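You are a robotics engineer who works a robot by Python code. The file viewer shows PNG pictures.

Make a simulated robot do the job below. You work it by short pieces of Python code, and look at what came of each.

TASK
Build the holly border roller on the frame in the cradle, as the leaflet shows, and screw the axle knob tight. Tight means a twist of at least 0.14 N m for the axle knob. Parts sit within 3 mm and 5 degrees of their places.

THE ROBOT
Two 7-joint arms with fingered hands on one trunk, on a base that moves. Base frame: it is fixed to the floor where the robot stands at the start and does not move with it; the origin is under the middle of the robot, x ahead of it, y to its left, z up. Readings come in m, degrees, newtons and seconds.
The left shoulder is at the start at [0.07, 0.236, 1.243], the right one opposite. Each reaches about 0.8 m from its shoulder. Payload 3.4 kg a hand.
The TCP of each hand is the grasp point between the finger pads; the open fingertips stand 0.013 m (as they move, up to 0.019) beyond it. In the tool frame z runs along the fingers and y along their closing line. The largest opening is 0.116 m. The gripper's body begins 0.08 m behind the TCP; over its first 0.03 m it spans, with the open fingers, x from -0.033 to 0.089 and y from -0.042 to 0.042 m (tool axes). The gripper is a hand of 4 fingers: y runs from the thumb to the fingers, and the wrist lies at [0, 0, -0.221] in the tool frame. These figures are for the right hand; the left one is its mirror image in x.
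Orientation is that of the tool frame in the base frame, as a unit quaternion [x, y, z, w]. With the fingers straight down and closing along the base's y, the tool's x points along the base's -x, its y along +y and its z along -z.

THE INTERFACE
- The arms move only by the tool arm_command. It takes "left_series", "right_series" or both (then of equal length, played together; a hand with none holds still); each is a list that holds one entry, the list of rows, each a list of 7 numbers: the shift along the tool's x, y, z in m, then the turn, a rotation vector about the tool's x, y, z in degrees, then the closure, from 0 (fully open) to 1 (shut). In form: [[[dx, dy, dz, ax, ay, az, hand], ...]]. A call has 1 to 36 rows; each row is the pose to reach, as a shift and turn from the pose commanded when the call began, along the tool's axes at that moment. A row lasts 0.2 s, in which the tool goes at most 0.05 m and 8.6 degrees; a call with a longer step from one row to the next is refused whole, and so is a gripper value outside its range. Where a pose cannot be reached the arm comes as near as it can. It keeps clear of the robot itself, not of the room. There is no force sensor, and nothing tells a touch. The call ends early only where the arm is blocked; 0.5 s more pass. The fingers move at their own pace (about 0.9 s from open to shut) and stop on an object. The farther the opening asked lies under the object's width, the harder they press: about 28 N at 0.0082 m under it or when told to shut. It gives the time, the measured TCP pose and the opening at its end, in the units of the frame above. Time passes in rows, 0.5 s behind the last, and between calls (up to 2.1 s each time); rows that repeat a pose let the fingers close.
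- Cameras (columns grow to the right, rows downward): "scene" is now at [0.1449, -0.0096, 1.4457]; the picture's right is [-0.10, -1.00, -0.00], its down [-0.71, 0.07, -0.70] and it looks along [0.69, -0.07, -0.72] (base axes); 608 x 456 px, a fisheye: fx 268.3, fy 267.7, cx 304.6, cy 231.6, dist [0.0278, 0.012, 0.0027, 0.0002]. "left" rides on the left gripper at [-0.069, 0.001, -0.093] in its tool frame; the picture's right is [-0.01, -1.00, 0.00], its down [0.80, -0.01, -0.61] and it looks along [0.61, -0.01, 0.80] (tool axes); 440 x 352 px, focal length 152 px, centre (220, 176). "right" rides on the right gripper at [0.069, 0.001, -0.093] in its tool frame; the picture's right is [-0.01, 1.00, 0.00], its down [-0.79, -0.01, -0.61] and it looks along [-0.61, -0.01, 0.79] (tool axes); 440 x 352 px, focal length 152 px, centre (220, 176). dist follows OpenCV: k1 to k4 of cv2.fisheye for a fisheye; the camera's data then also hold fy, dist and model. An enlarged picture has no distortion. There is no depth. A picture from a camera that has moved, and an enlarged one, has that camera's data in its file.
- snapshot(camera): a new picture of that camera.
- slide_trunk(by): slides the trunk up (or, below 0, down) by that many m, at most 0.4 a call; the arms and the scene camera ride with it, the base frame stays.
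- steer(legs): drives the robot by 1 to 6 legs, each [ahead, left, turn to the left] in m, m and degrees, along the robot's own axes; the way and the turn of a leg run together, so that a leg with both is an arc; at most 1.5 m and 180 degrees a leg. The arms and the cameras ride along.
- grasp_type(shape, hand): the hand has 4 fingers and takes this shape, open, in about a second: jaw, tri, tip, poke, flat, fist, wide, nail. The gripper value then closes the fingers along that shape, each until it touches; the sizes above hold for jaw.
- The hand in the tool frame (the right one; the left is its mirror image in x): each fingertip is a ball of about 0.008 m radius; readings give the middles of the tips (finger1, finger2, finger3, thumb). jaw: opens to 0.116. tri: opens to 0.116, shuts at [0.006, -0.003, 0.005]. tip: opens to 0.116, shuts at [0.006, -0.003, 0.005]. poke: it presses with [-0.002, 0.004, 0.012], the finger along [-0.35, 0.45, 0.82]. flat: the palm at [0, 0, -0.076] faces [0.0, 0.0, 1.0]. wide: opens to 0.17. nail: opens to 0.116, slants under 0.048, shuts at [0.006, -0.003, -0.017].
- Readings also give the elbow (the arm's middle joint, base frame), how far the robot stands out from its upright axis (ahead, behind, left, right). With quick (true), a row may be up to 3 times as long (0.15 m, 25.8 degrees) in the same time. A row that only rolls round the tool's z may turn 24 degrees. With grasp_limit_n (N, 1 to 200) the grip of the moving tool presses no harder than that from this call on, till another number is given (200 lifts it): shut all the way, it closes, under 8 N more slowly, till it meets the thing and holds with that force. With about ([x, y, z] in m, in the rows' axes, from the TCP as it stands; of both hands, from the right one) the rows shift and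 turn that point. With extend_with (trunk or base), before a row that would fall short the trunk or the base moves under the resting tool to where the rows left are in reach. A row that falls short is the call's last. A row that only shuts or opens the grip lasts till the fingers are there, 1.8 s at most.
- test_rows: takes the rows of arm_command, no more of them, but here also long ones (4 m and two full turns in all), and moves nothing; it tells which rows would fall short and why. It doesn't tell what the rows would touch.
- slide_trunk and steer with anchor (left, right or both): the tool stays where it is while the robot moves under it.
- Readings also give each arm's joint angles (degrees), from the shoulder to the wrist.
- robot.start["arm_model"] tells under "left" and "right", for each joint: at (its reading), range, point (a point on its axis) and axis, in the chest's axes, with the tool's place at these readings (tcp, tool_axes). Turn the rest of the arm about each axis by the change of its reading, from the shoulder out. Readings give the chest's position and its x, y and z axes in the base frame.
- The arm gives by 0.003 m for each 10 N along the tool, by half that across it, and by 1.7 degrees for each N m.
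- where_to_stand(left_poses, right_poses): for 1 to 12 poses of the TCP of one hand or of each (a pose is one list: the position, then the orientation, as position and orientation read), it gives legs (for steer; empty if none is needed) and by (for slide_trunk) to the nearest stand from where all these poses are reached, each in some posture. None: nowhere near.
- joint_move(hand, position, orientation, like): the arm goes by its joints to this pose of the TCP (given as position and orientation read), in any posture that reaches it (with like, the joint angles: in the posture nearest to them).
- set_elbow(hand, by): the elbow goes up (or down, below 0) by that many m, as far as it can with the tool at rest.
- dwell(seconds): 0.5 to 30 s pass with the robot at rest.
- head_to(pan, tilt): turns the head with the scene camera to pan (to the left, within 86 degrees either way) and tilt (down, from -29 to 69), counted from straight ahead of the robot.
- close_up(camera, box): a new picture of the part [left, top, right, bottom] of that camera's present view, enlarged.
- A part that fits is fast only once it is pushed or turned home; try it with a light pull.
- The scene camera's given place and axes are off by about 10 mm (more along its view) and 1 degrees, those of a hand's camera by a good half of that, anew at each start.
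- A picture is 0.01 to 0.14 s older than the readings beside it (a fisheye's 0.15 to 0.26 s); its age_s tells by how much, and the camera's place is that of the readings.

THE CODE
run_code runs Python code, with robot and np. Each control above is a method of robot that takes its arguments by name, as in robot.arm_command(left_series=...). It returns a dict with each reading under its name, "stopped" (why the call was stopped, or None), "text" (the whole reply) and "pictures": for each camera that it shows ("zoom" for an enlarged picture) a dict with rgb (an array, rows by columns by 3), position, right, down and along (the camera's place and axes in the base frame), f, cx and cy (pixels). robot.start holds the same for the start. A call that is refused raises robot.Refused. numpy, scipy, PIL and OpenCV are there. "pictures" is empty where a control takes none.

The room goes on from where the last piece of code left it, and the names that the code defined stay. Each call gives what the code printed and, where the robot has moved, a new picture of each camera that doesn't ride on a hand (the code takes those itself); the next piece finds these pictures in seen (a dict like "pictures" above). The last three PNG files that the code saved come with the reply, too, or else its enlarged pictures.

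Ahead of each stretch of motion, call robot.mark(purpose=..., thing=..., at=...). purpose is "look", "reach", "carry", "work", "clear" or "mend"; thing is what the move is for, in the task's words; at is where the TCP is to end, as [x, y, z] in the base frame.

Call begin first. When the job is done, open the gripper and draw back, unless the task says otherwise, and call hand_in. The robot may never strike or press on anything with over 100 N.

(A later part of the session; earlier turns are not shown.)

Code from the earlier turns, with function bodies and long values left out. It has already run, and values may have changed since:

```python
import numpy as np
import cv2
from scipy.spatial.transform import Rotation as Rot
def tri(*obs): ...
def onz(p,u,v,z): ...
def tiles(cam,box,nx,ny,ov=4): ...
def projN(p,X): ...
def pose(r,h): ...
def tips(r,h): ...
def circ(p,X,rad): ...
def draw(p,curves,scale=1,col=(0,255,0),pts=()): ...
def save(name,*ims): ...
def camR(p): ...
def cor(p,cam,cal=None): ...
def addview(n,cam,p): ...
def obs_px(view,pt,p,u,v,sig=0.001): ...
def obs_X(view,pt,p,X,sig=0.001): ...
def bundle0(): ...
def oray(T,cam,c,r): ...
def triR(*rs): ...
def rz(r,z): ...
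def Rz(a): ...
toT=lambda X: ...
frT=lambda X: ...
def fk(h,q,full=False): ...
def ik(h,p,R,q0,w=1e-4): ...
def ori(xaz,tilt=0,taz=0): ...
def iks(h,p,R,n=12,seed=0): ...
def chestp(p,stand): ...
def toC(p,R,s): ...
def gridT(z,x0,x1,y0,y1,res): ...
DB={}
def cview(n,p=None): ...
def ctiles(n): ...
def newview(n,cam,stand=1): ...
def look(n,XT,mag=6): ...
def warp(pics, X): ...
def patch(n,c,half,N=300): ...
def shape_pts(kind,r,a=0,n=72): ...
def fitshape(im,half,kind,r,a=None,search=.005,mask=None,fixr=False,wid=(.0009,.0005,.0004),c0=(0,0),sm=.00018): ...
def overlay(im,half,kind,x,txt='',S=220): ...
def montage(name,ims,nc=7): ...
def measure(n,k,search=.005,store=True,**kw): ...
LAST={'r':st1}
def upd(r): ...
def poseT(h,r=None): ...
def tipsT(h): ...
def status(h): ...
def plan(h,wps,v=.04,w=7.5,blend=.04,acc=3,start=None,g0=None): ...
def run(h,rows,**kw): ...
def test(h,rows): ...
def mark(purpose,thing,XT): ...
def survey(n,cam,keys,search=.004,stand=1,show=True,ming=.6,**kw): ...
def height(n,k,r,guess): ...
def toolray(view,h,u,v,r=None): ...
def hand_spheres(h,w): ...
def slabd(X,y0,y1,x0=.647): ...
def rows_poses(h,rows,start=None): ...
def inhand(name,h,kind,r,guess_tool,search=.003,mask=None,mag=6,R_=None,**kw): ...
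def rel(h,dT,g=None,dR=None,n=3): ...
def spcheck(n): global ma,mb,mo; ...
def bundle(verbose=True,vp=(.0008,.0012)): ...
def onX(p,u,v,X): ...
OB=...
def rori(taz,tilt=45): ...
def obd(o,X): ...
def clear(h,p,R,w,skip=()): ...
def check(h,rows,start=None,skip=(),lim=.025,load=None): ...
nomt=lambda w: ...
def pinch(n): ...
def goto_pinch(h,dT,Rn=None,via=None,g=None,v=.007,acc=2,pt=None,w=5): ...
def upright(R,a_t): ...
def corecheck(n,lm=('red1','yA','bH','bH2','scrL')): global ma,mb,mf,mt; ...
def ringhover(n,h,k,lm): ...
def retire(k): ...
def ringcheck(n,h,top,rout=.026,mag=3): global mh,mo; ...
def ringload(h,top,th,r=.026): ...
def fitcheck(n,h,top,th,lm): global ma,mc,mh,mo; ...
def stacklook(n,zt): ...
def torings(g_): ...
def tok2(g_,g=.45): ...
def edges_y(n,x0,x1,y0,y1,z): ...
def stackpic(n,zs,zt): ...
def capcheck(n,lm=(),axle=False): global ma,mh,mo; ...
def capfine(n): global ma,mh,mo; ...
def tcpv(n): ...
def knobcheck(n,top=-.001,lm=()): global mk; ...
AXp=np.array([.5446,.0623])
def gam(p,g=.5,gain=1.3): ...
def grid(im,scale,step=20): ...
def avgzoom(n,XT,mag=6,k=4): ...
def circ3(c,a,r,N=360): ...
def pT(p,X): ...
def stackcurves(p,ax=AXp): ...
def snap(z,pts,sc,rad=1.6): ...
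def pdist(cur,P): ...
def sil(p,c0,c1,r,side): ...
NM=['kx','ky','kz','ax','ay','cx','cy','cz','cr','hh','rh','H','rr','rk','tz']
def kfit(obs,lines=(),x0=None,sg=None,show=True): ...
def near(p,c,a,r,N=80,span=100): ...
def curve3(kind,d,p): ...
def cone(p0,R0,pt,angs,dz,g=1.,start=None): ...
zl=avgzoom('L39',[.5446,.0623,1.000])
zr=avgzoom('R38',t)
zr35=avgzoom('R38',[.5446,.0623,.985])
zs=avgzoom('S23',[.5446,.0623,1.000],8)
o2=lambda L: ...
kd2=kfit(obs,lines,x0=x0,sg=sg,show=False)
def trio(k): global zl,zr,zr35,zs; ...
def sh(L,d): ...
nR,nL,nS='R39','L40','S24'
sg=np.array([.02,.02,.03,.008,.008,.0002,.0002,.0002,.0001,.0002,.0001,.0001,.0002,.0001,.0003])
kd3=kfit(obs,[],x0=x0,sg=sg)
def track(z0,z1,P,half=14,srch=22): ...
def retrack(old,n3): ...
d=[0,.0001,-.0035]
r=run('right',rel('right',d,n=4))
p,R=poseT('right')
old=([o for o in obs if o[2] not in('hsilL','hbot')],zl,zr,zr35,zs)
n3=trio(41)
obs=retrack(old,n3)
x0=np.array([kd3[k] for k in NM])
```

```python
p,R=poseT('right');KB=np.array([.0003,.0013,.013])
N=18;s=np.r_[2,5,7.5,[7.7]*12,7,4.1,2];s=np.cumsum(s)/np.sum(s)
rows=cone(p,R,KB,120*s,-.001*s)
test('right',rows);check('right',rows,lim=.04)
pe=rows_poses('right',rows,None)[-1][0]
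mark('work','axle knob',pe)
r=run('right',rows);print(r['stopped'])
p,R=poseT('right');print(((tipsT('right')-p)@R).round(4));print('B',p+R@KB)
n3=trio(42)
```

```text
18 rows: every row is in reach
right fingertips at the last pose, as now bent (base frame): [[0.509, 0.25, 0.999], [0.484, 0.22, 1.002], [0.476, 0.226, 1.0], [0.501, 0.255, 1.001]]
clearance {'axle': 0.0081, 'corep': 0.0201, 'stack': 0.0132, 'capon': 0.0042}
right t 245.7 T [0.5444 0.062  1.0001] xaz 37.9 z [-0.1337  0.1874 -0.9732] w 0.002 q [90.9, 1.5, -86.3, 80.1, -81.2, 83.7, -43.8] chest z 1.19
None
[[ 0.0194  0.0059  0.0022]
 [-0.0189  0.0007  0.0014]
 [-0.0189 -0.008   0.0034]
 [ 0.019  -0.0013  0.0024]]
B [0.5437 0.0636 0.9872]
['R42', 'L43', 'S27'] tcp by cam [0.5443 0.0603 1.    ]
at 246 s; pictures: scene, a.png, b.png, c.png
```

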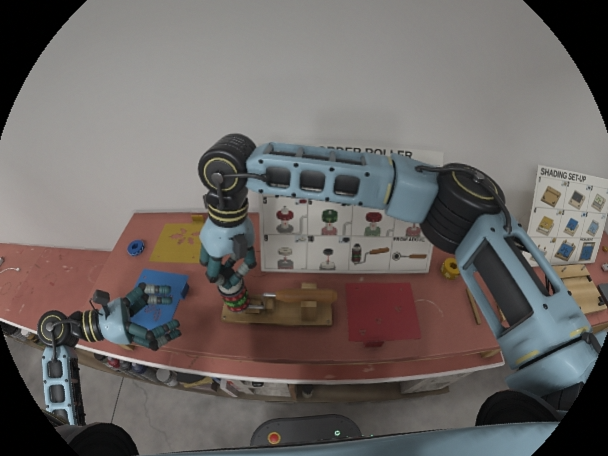

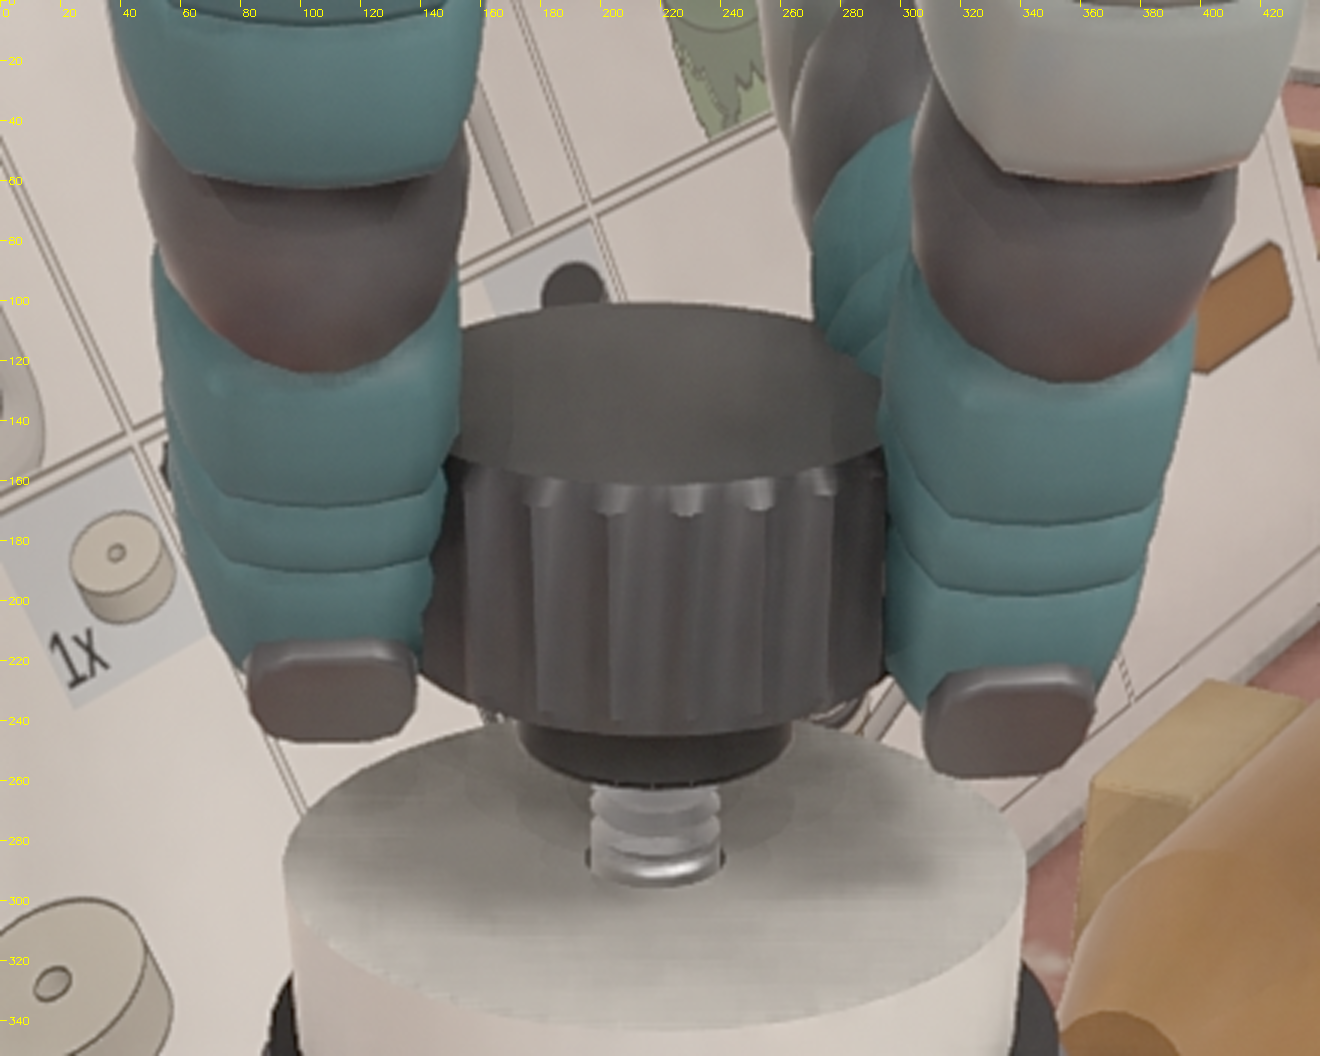

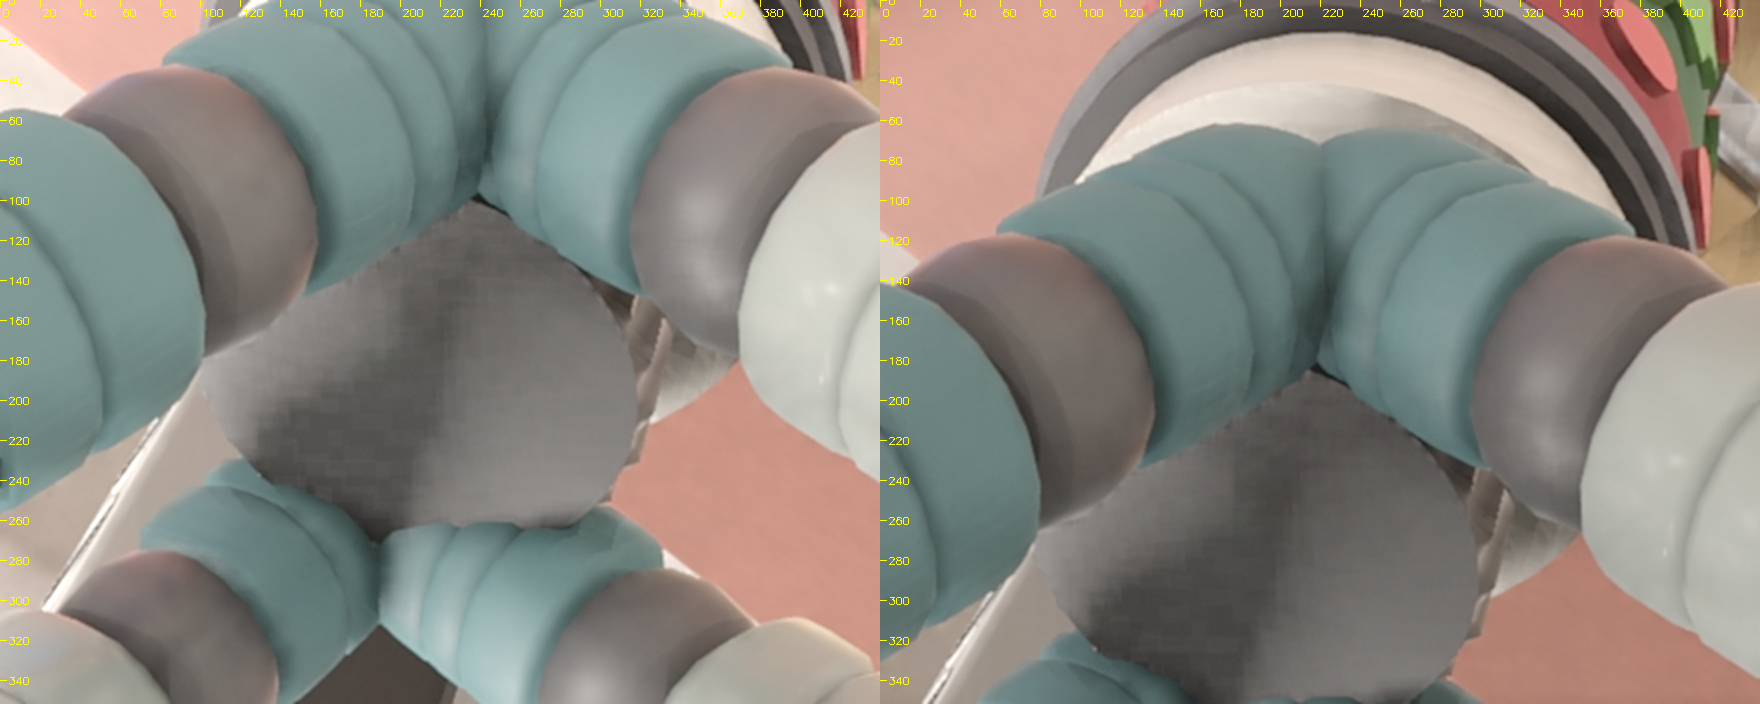

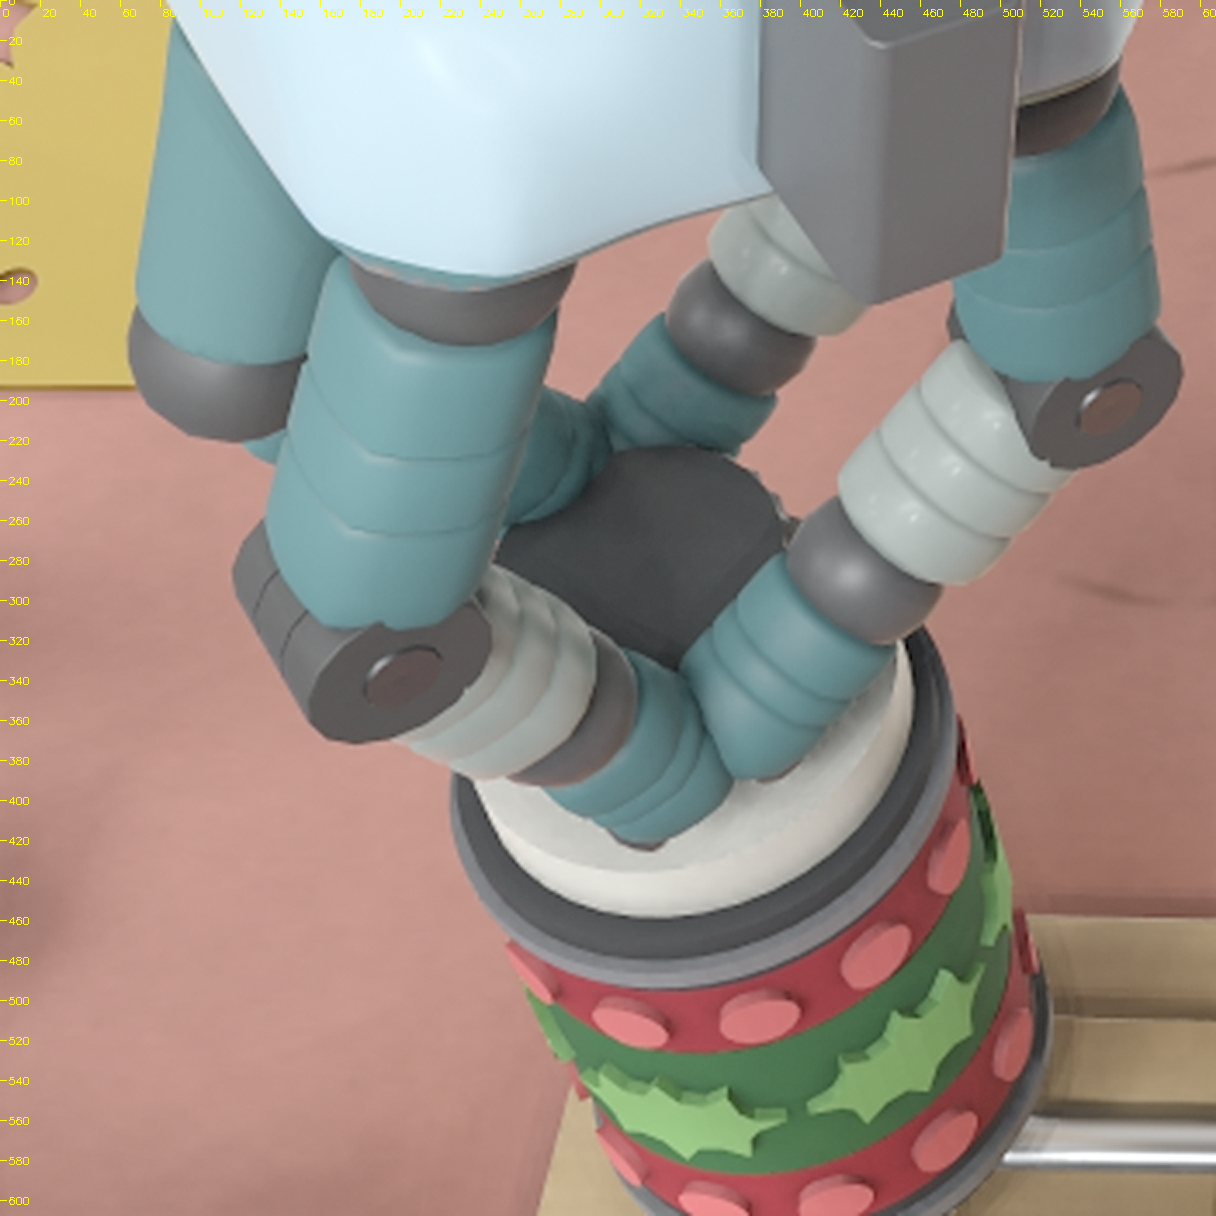

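```python
p,R=poseT('right');pn=np.array([.5444,.0613,1.0002])
tgt=p+(np.array([*AXp,1.0025])-pn)
mark('clear','axle knob',p)
rows0=[[0,0,0,0,0,0,.76]]
N=17;s=np.r_[3,6,[8.2]*13,5.5,2.5];s=np.cumsum(s)/np.sum(s)
R0u=ori(38);dq=Rot.from_matrix(R0u@R.T).as_rotvec();rows=[]
for k in s:
    u=min(1,k*1.25);Rk=Rz(121*k)@Rot.from_rotvec(dq*u).as_matrix()@R;pk=p+(tgt-p)*u
    rows.append([*map(float,R.T@(pk-p)),*map(float,np.degrees(Rot.from_matrix(R.T@Rk).as_rotvec())),.76])
st=[np.degrees((Rot.from_rotvec(np.radians(a[3:6])).inv()*Rot.from_rotvec(np.radians(b[3:6]))).magnitude()) for a,b in zip(rows0+rows,rows)];print(np.round(st,1))
test('right',rows0+rows);check('right',rows0+rows,lim=.04)
r=run('right',rows0)
newview('L44','left');z0=avgzoom('L44',[.5446,.0623,.997]);save('a',grid(draw(gam(z0),[],3),3))
ROWS=rows
```

```text
[3.  5.9 8.1 8.1 8.1 8.1 8.1 8.1 8.1 8.1 8.1 8.1 8.1 8.  8.  5.4 2.4]
18 rows: every row is in reach
right fingertips at the last pose, as now bent (base frame): [[0.475, 0.245, 1.002], [0.513, 0.238, 1.003], [0.513, 0.229, 1.0], [0.475, 0.237, 1.002]]
clearance {'axle': 0.0155, 'corep': 0.0215, 'stack': 0.0091, 'capon': 0.0015}
right t 247.1 T [0.5439 0.0628 1.0011] xaz 37.9 z [-0.1356  0.187  -0.9729] w 0.023 q [90.9, 1.2, -86.2, 79.7, -81.0, 83.8, -43.9] chest z 1.1904
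at 247 s; pictures: scene, a.png
```

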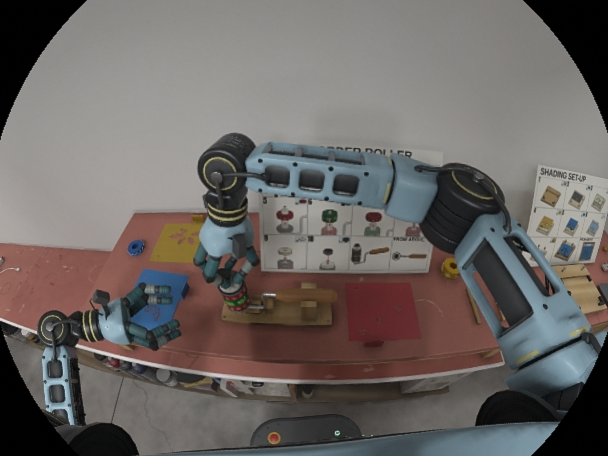

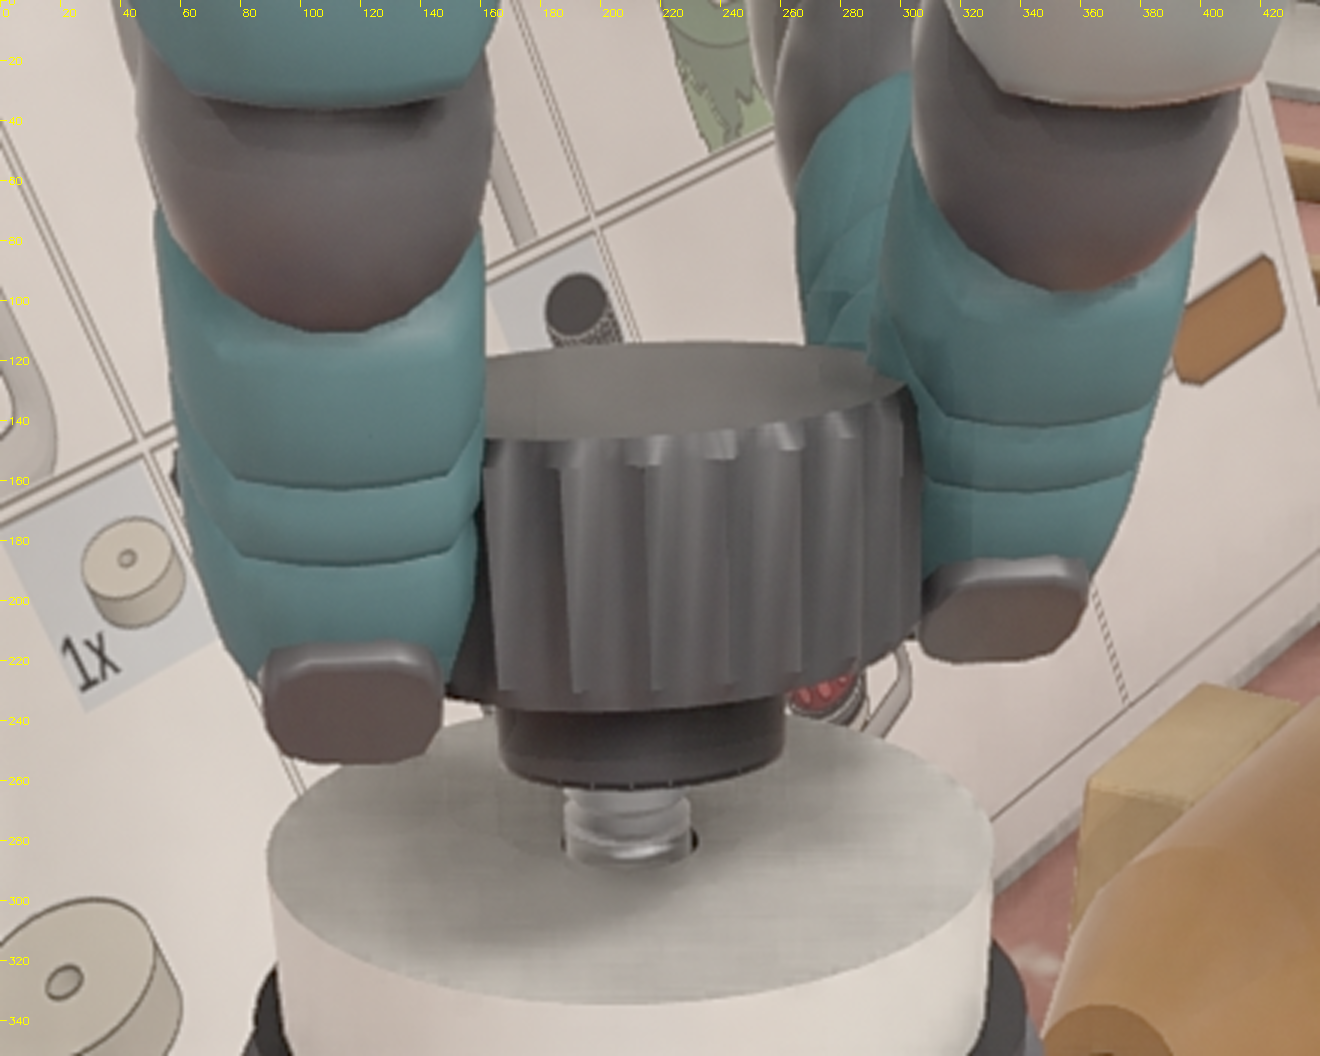

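```python
p,R=poseT('right');print(((tipsT('right')-p)@R).round(4));print(tipsT('right'))
status('left')
n3=trio(44)
ps=cview(n3[2],zs);save('c',grid(draw(gam(ps),stackcurves(ps),2),2))
```

```text
[[ 0.0194  0.0072  0.0006]
 [-0.0195  0.0069 -0.002 ]
 [-0.0191 -0.0054 -0.0008]
 [ 0.0195 -0.0165  0.0026]]
[[0.5634 0.0693 0.999 ]
 [0.5329 0.0452 1.0013]
 [0.5257 0.0551 1.003 ]
 [0.549  0.0879 1.0025]]
left t 247.1 T [0.478  0.1802 0.9586] xaz 119.3 z [ 0.474  -0.8237 -0.3113] w 0.0618 q [-26.8, 23.5, 33.2, 123.3, -76.2, 84.6, -160.2] chest z 1.1904
['R44', 'L45', 'S29'] tcp by cam [0.5443 0.0634 1.0008]
at 247 s; pictures: a.png, b.png, c.png
```

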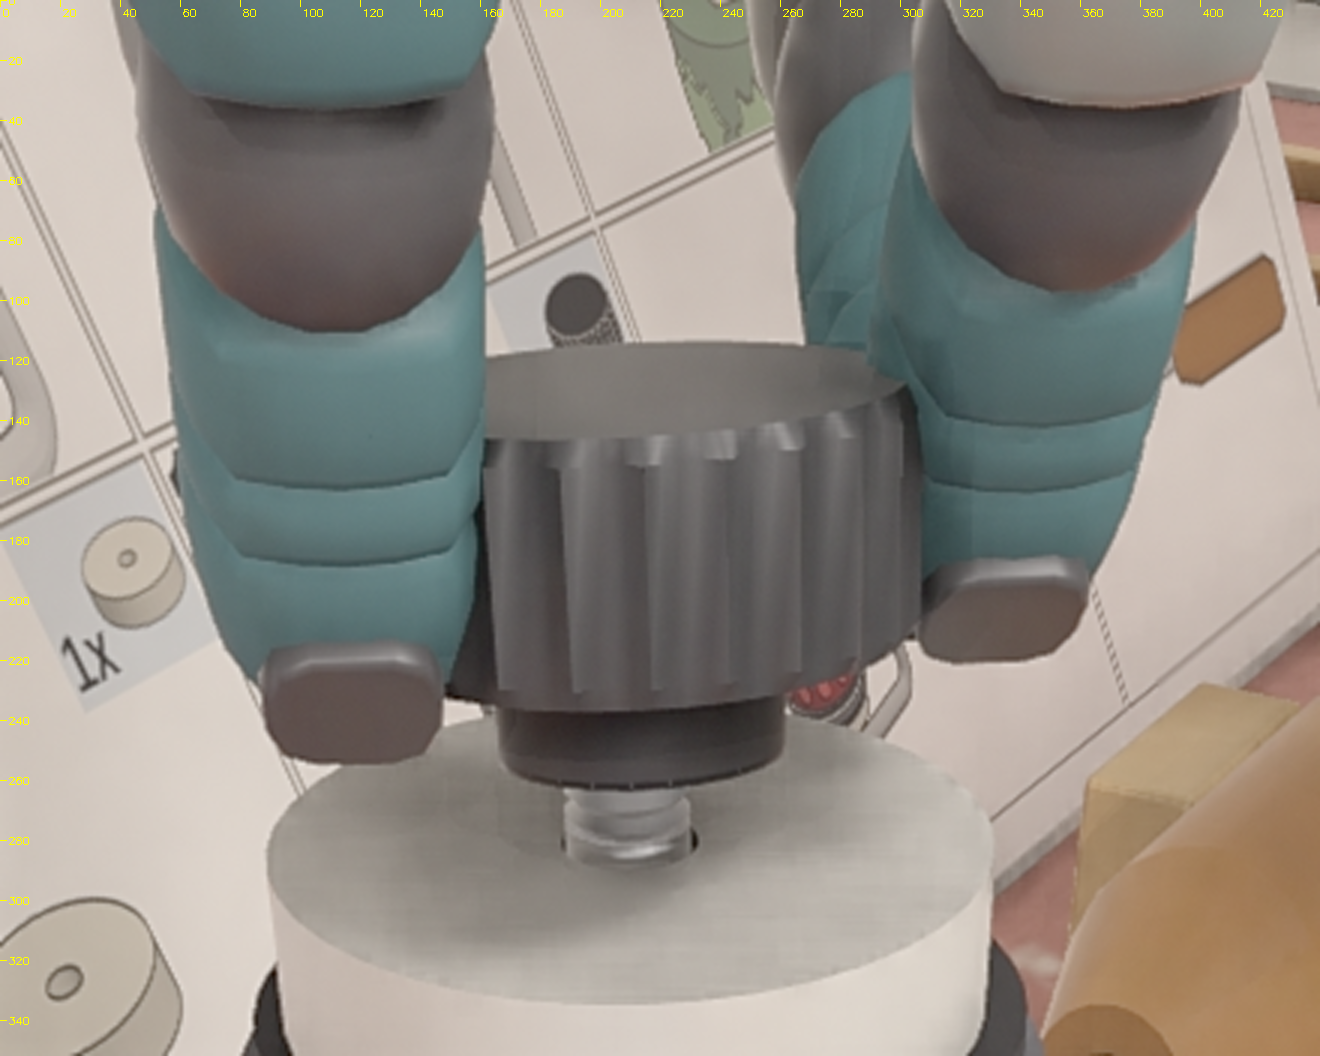

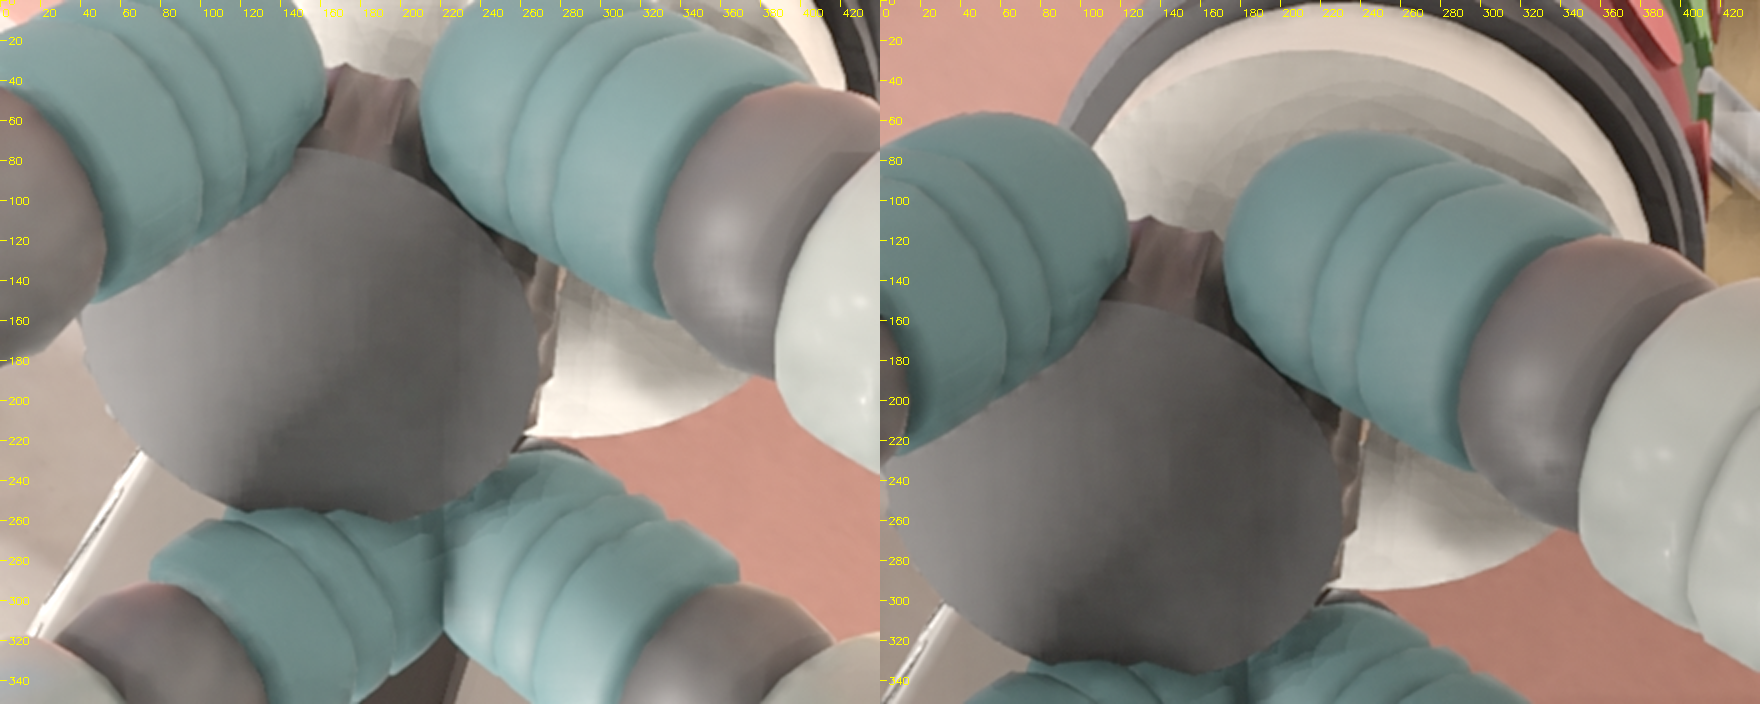

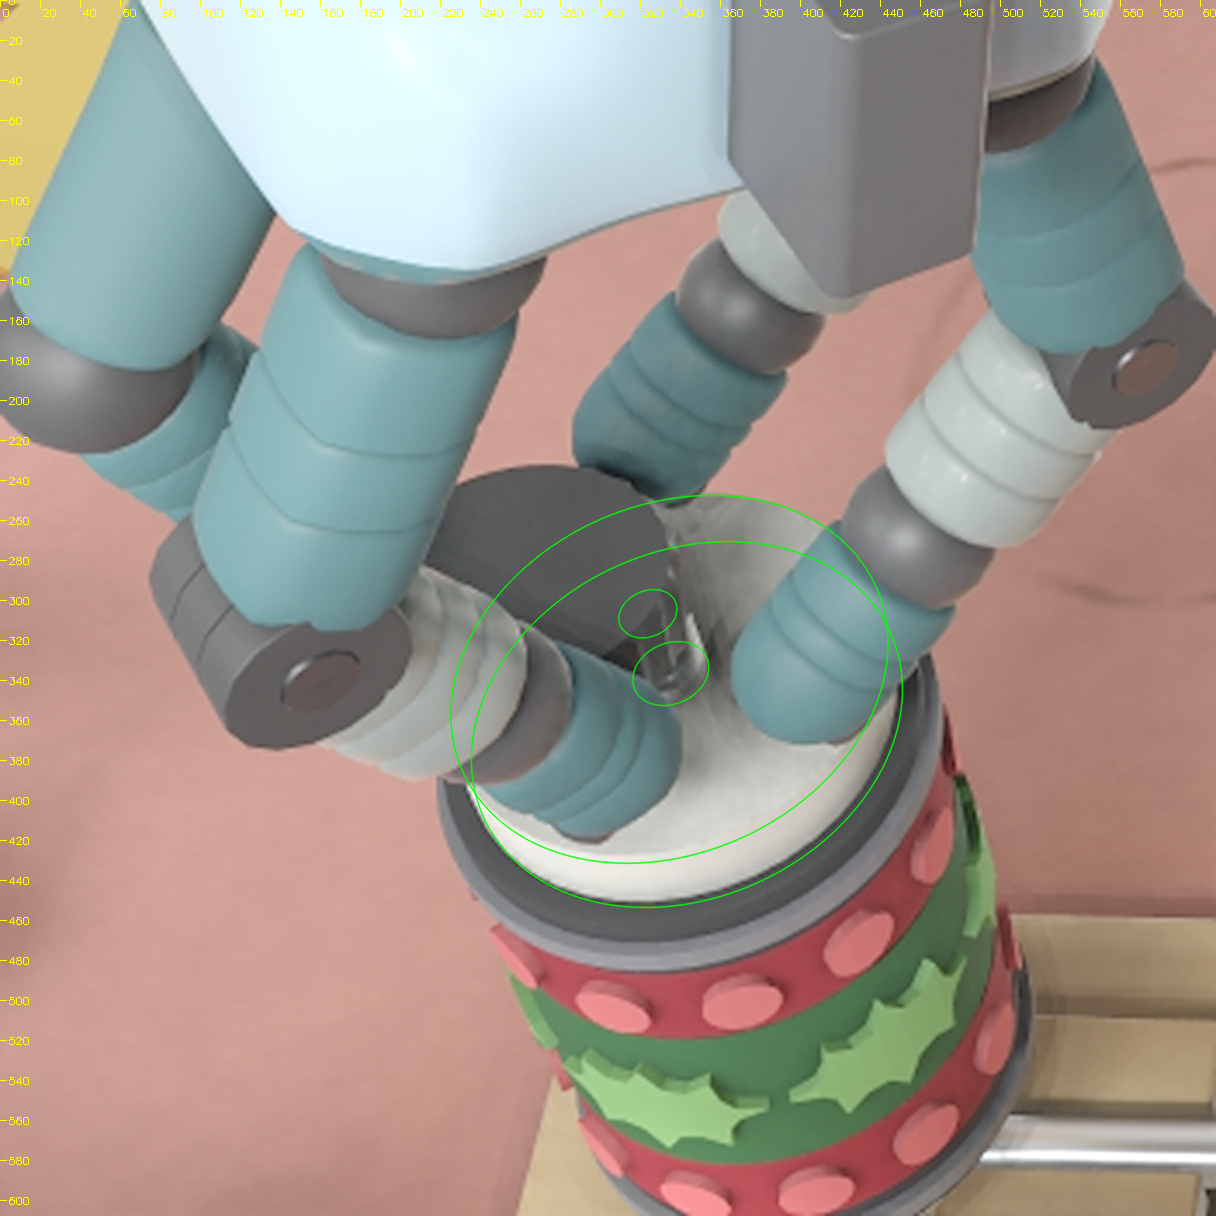

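```python
nR,nL,nS=n3
obs=[(nL,zl,'asilL',np.array([(565,810),(566,830),(566,845)])/3,.5),(nL,zl,'asilR',np.array([(691,810),(691,830),(691,845)])/3,.5),
(nL,zl,'ctop',snap(zl,[(267,855),(277,822),(305,795),(335,773)],3,2),.6),
(nL,zl,'ctop',snap(zl,[(890,742),(940,769),(975,797),(990,822),(993,845)],3,2),.6),
(nL,zl,'ctop',snap(zl,[(400,973),(500,996),(630,1004),(760,993),(860,967),(940,925)],3,2.5),1.),
(nL,zl,'kbot',snap(zl,[(455,698),(490,703),(560,710),(640,710),(720,703),(800,688),(860,667),(900,645)],3),1.),
(nL,zl,'hsilL',snap(zl,[(498,715),(499,730),(500,745)],3),.5),(nL,zl,'hsilR',snap(zl,[(784,703),(784,720),(784,738)],3),.5),
(nL,zl,'hbot',snap(zl,[(506,766),(530,779),(570,787),(630,790),(690,785),(740,774),(775,757)],3),.5),
(nL,zl,'ktop',snap(zl,[(490,356),(540,349),(630,343),(720,342),(800,345),(860,354)],3),.6),
(nR,zr,'ktop',snap(zr,[(82,330),(88,370),(110,410),(145,452),(190,486),(220,502)],2),.8),
(nR,zr,'ktop',snap(zr,[(310,149),(360,156),(410,176),(460,210),(500,256),(528,310),(538,365),(528,420),(505,460),(465,495),(420,516)],2),.8),
(nR,zr35,'cbot',snap(zr35,o2([(1140,70),(1200,32),(1270,9),(1440,12),(1510,40),(1570,85),(1615,140),(1640,195)]),2,2.5),.7),
(nR,zr35,'ctop',snap(zr35,o2([(1190,74),(1250,56),(1320,50),(1390,56),(1460,80),(1525,118),(1580,175)]),2,3),1.2),
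(nR,zr35,'ctop',snap(zr35,o2([(1345,589),(1400,590),(1450,581),(1500,562),(1545,537)]),2,3),.8),
(nS,zs,'ktop',snap(zs,[(460,484),(500,470),(545,465),(590,471),(630,487),(660,515)],2),1.),
(nS,zs,'cbot',snap(zs,[(486,829),(526,869),(586,895),(646,902),(716,890),(786,856),(846,799),(881,744)],2,2.5),.6)]
x0=np.array([kd3[k] for k in NM]);x0[:5]=[.540,.069,1.005,.05,-.1];sg=np.array([.02,.02,.03,.5,.5,.0003,.0003,.0002,.0001,.0003,.0002,.0002,.0002,.0001,.0003])
kd6=kfit(obs,[],x0=x0,sg=sg)
p,R=poseT('right');tt=tcpv(nR)+kd6['off'][nR];print('tcp',tt,p,'C in tool',R.T@(kd6['C']-tt),'B in tool',R.T@(kd6['B']-tt),'axis',R.T@kd6['a'])
```

```text
cost 57.1 n 132 {'kx': '539.57±0.15', 'ky': '70.38±0.24', 'kz': '1006.08±0.20', 'ax': '5.27±0.21', 'ay': '-4.61±0.26', 'cx': '-0.16±0.15', 'cy': '-0.28±0.24', 'cz': '981.46±0.19', 'cr': '22.92±0.05', 'hh': '10.81±0.14', 'rh': '8.25±0.04', 'H': '15.92±0.09', 'rr': '15.39±0.16', 'rk': '14.98±0.05', 'tz': '993.54±0.30'}
L45 [-2.38  0.69  0.44]
R44 [-2.7  -0.67 -0.59]
S29 [-0.39 -0.66 -0.43]
bottom centre rel. axle tip (mm) [-6.48  9.35 -3.27] lean 7.0 deg
['L45 asilL 0.7', 'L45 asilR 0.4', 'L45 ctop 2.1', 'L45 ctop 0.9', 'L45 ctop 1.5', 'L45 kbot 0.2', 'L45 hsilL 0.6', 'L45 hsilR 0.7', 'L45 hbot 0.7', 'L45 ktop 0.6', 'R44 ktop 0.7', 'R44 ktop 0.8', 'R44 cbot 1.6', 'R44 ctop 0.4', 'R44 ctop 0.6', 'S29 ktop 0.7', 'S29 cbot 0.3'] []
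tcp [0.5416 0.0627 1.0002] [0.5439 0.0628 1.0011] C in tool [ 0.0032 -0.0084 -0.004 ] B in tool [ 0.0027 -0.0066  0.0118] axis [ 0.031  -0.1133 -0.9931]
at 247 s; pictures: a.png, b.png
```

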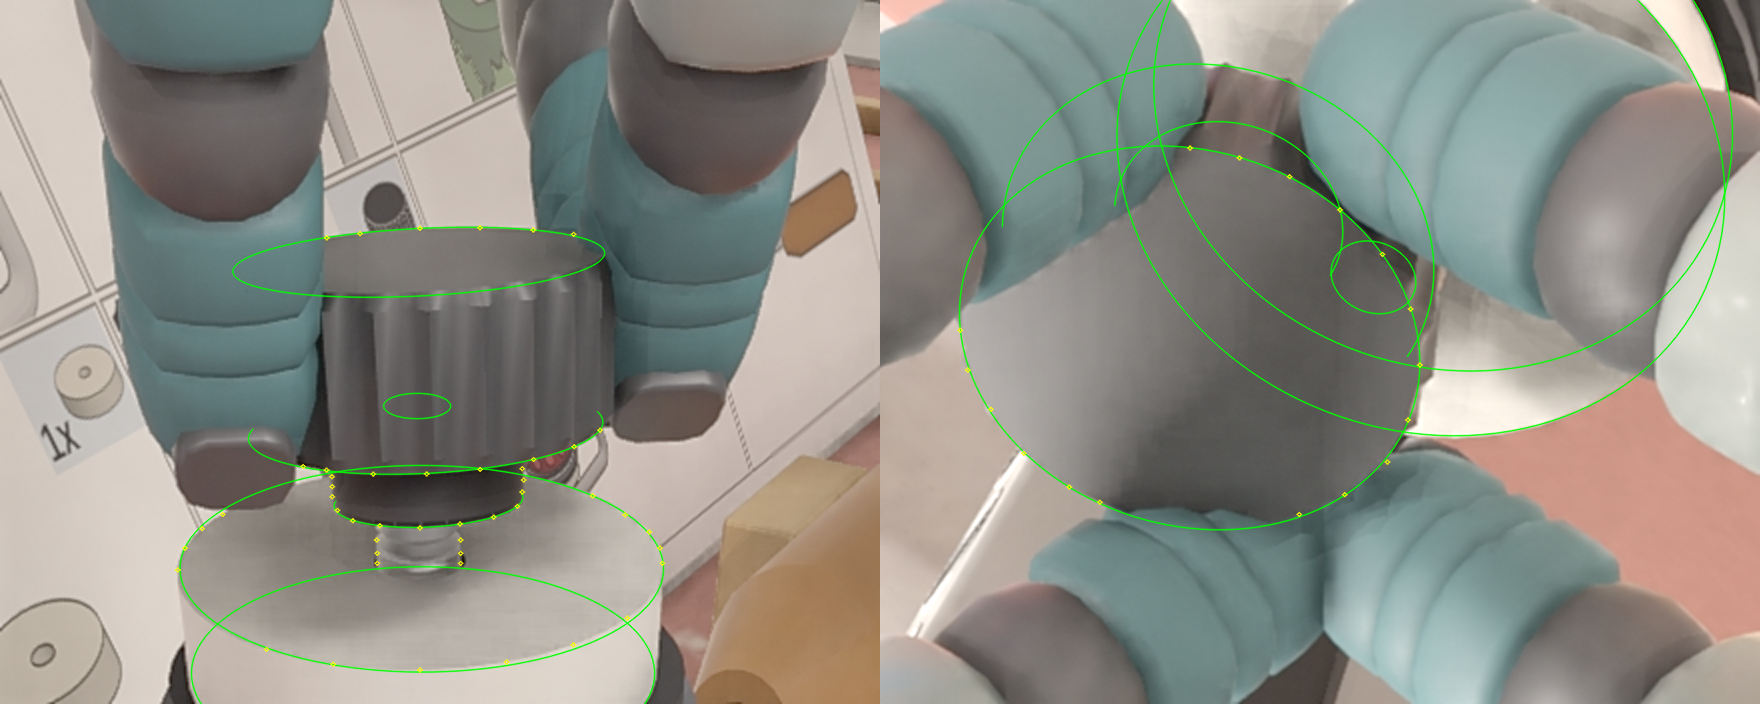

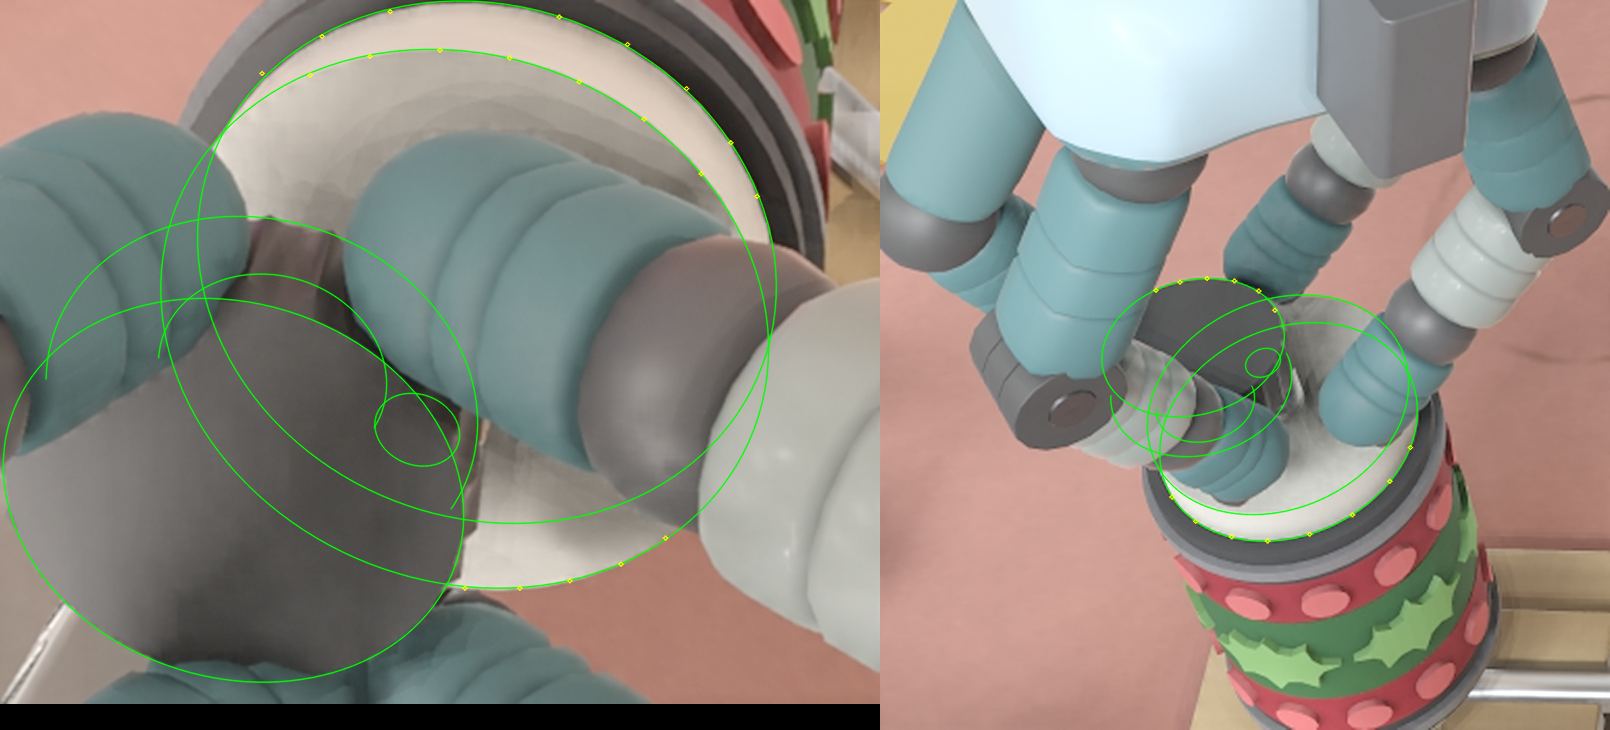

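```python
print(LAST['r']['text'])
s=robot.snapshot(camera='right');print(s['text']);print({k:v for k,v in s['pictures']['right'].items() if k!='rgb'})
s2=robot.snapshot(camera='scene');print(s2['text']);print(s2['pictures']['scene'].get('age_s'))
ps=cview(nS,zs);tp=tipsT('right')
cur=[]
for t_ in tp:
    v=toT(ps['position'])-t_;cur.append(pT(ps,circ3(t_,v,.008,40)))
pr=cview(nR,DB[nR]['full']);cur2=[pT(pr,circ3(t_,toT(pr['position'])-t_,.008,40)) for t_ in tp]
save('a',draw(gam(ps),cur,1.6));save('b',draw(pr,cur2,3))
```

```text
t: 247.1
left_position: [0.3922, 0.3273, 0.9586]
left_orientation: [0.284, 0.758, -0.204, 0.55]
left_grip_width: 0.0618
left_shape: tip
left_fingertips: [[-0.0191, 0.0383, 0.0045], [0.0197, 0.0385, 0.0051], [0.019, -0.0385, 0.004], [-0.0185, -0.0387, 0.0057]]
left_joint angles: [-26.8, 23.5, 33.2, 123.3, -76.2, 84.6, -160.2]
left_elbow: [0.0038, 0.2694, 0.9631]
right_position: [0.493, 0.2381, 1.0011]
right_orientation: [0.872, 0.475, -0.052, -0.104]
right_grip_width: 0.023
right_shape: jaw
right_fingertips: [[0.0194, 0.0072, 0.0006], [-0.0195, 0.0069, -0.002], [-0.0191, -0.0054, -0.0008], [0.0195, -0.0165, 0.0026]]
right_joint angles: [90.9, 1.2, -86.2, 79.7, -81.0, 83.8, -43.9]
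right_elbow: [0.5755, -0.0975, 1.1968]
right joints allow a turn about the tool's z of: [220.0, -120.0]
trunk travel left (down, up): [-0.698, 0.242]
robot x, y, heading: [0.176, -0.0509, 25.0]
stands out: [0.509, 0.263, 0.495, 0.289]
chest position: [0.1749, -0.0433, 1.1904]
chest axes: [[0.9062, 0.4229, -0.0019], [-0.4229, 0.9062, -0.0021], [0.0008, 0.0027, 1.0]]
head pan, tilt: [-5.5, 45.7]
taken
{'position': array([0.5493, 0.2847, 1.0919]), 'right': array([ 0.8135, -0.5335, -0.2315]), 'down': array([-0.3212, -0.7439,  0.586 ]), 'along': array([-0.4849, -0.4024, -0.7765]), 'f': 152.5, 'cx': 220.0, 'cy': 176.0, 'age_s': 0.034}
taken
0.226
at 247 s; pictures: a.png, b.png
```

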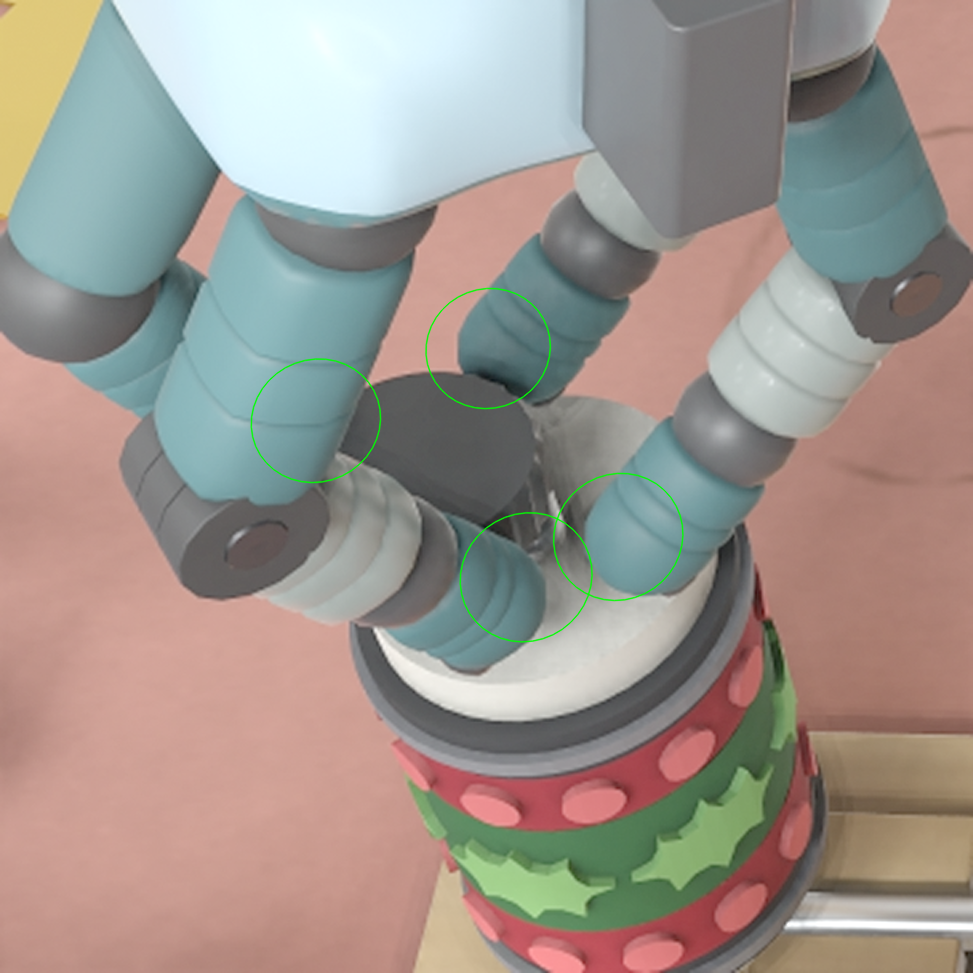

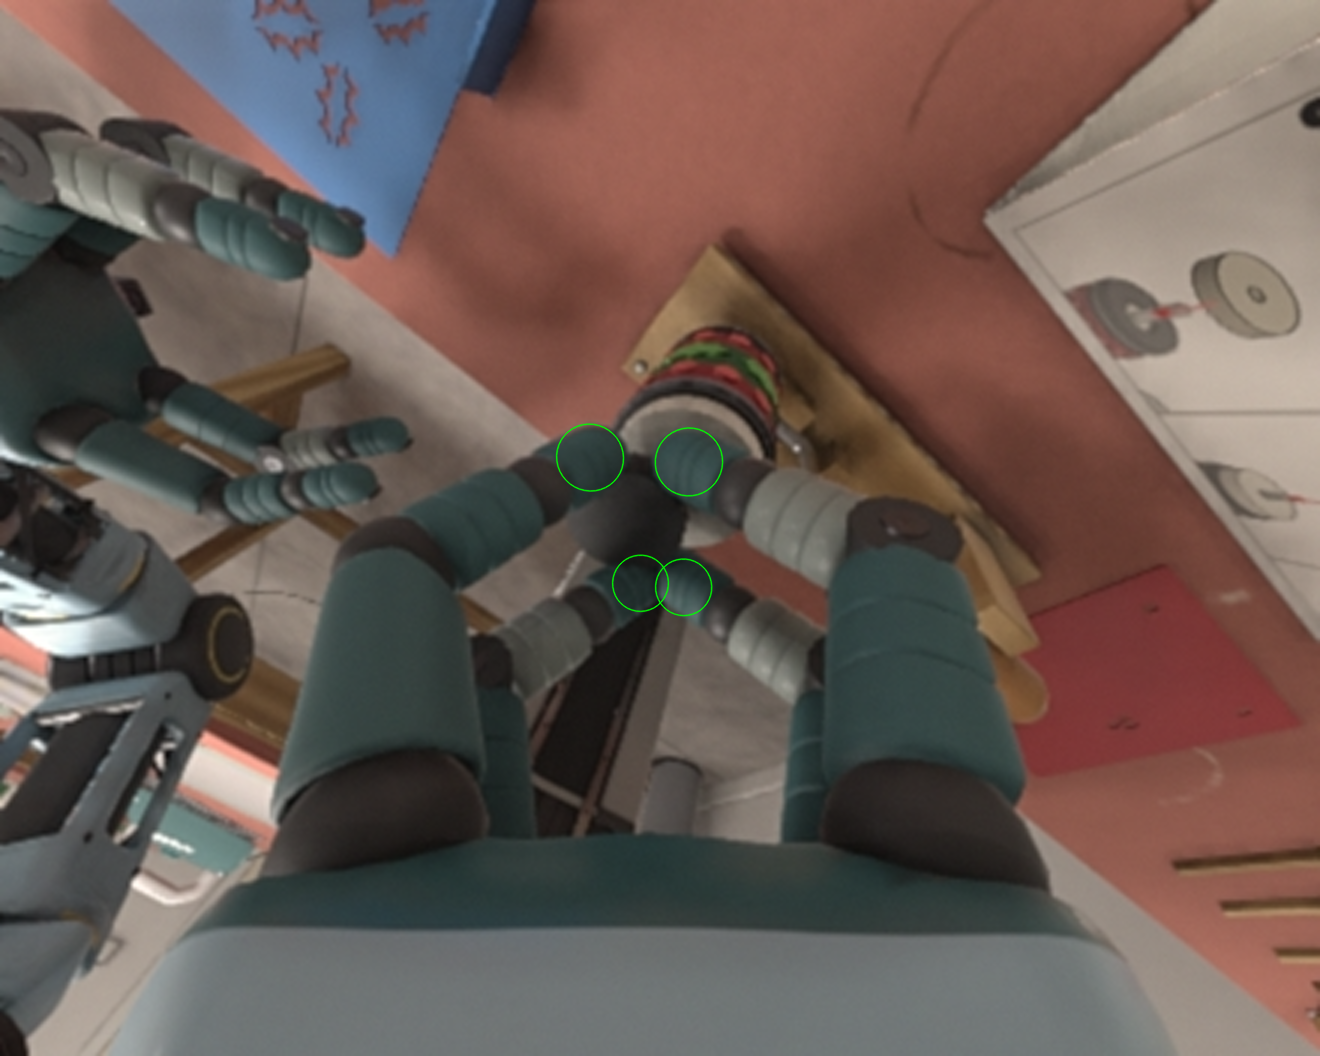

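```python
z1=look(nS,[.545,-.0,.90],4.5);z2=look(nS,[.545,-.12,.92],4.5)
z3=look(nR,[.545,.0,.89],4);z4=look(nL,[.545,.03,.89],2.5)
save('a',draw(gam(z1,.7,1.25),[],1.4),draw(gam(z2,.7,1.25),[],1.4));save('b',draw(gam(z3,.7,1.25),[],2),draw(gam(z4,.7,1.25),[],2))
for k in ['crank','rod','handle','post','axle']: print(k,OB[k])
print([n for n in DB])
```

```text
crank ('cap', [0.5447, 0.002, 0.877], [0.5447, 0.002, 0.932], 0.004)
rod ('cap', [0.5447, 0.002, 0.932], [0.5447, -0.02, 0.932], 0.004)
handle ('cap', [0.5447, -0.035, 0.932], [0.5447, -0.125, 0.932], 0.016)
post ('cap', [0.525, -0.09, 0.93], [0.565, -0.09, 0.93], 0.018)
axle ('cap', [0.5447, 0.0618, 0.88], [0.5447, 0.0618, 0.989], 0.004)
['S0', 'L0', 'R0', 'R1', 'S1', 'L1', 'R2', 'L2', 'R3', 'L3', 'S2', 'L4', 'S3', 'S4', 'L5', 'L6', 'L7', 'S5', 'S6', 'L8', 'L9', 'L10', 'L11', 'S7', 'L12', 'L13', 'L14', 'L15', 'S8', 'S9', 'L16', 'R4', 'R5', 'R6', 'R7', 'R8', 'R9', 'R10', 'L17', 'S10', 'R11', 'S11', 'L18', 'R12', 'R13', 'R14', 'R15', 'R16', 'L19', 'L20', 'S12', 'L21', 'L22', 'L23', 'L24', 'L25', 'L26', 'S13', 'S14', 'R17', 'R18', 'R19', 'R20', 'R21', 'S15', 'S16', 'R22', 'R23', 'R24', 'R25', 'R26', 'S17', 'R27', 'R28', 'R29', 'R30', 'R31', 'S18', 'L27', 'L28', 'L29', 'S19', 'L30', 'L31', 'L32', 'L33', 'L34', 'L35', 'L36', 'L37', 'S20', 'R32', 'R33', 'R34', 'R35', 'R36', 'S21', 'R37', 'L38', 'S22', 'R38', 'L39', 'S23', 'R39', 'L40', 'S24', 'R40', 'L41', 'S25', 'R41', 'L42', 'S26', 'R42', 'L43', 'S27', 'L44', 'R44', 'L45', 'S29']
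at 247 s; pictures: a.png, b.png
```

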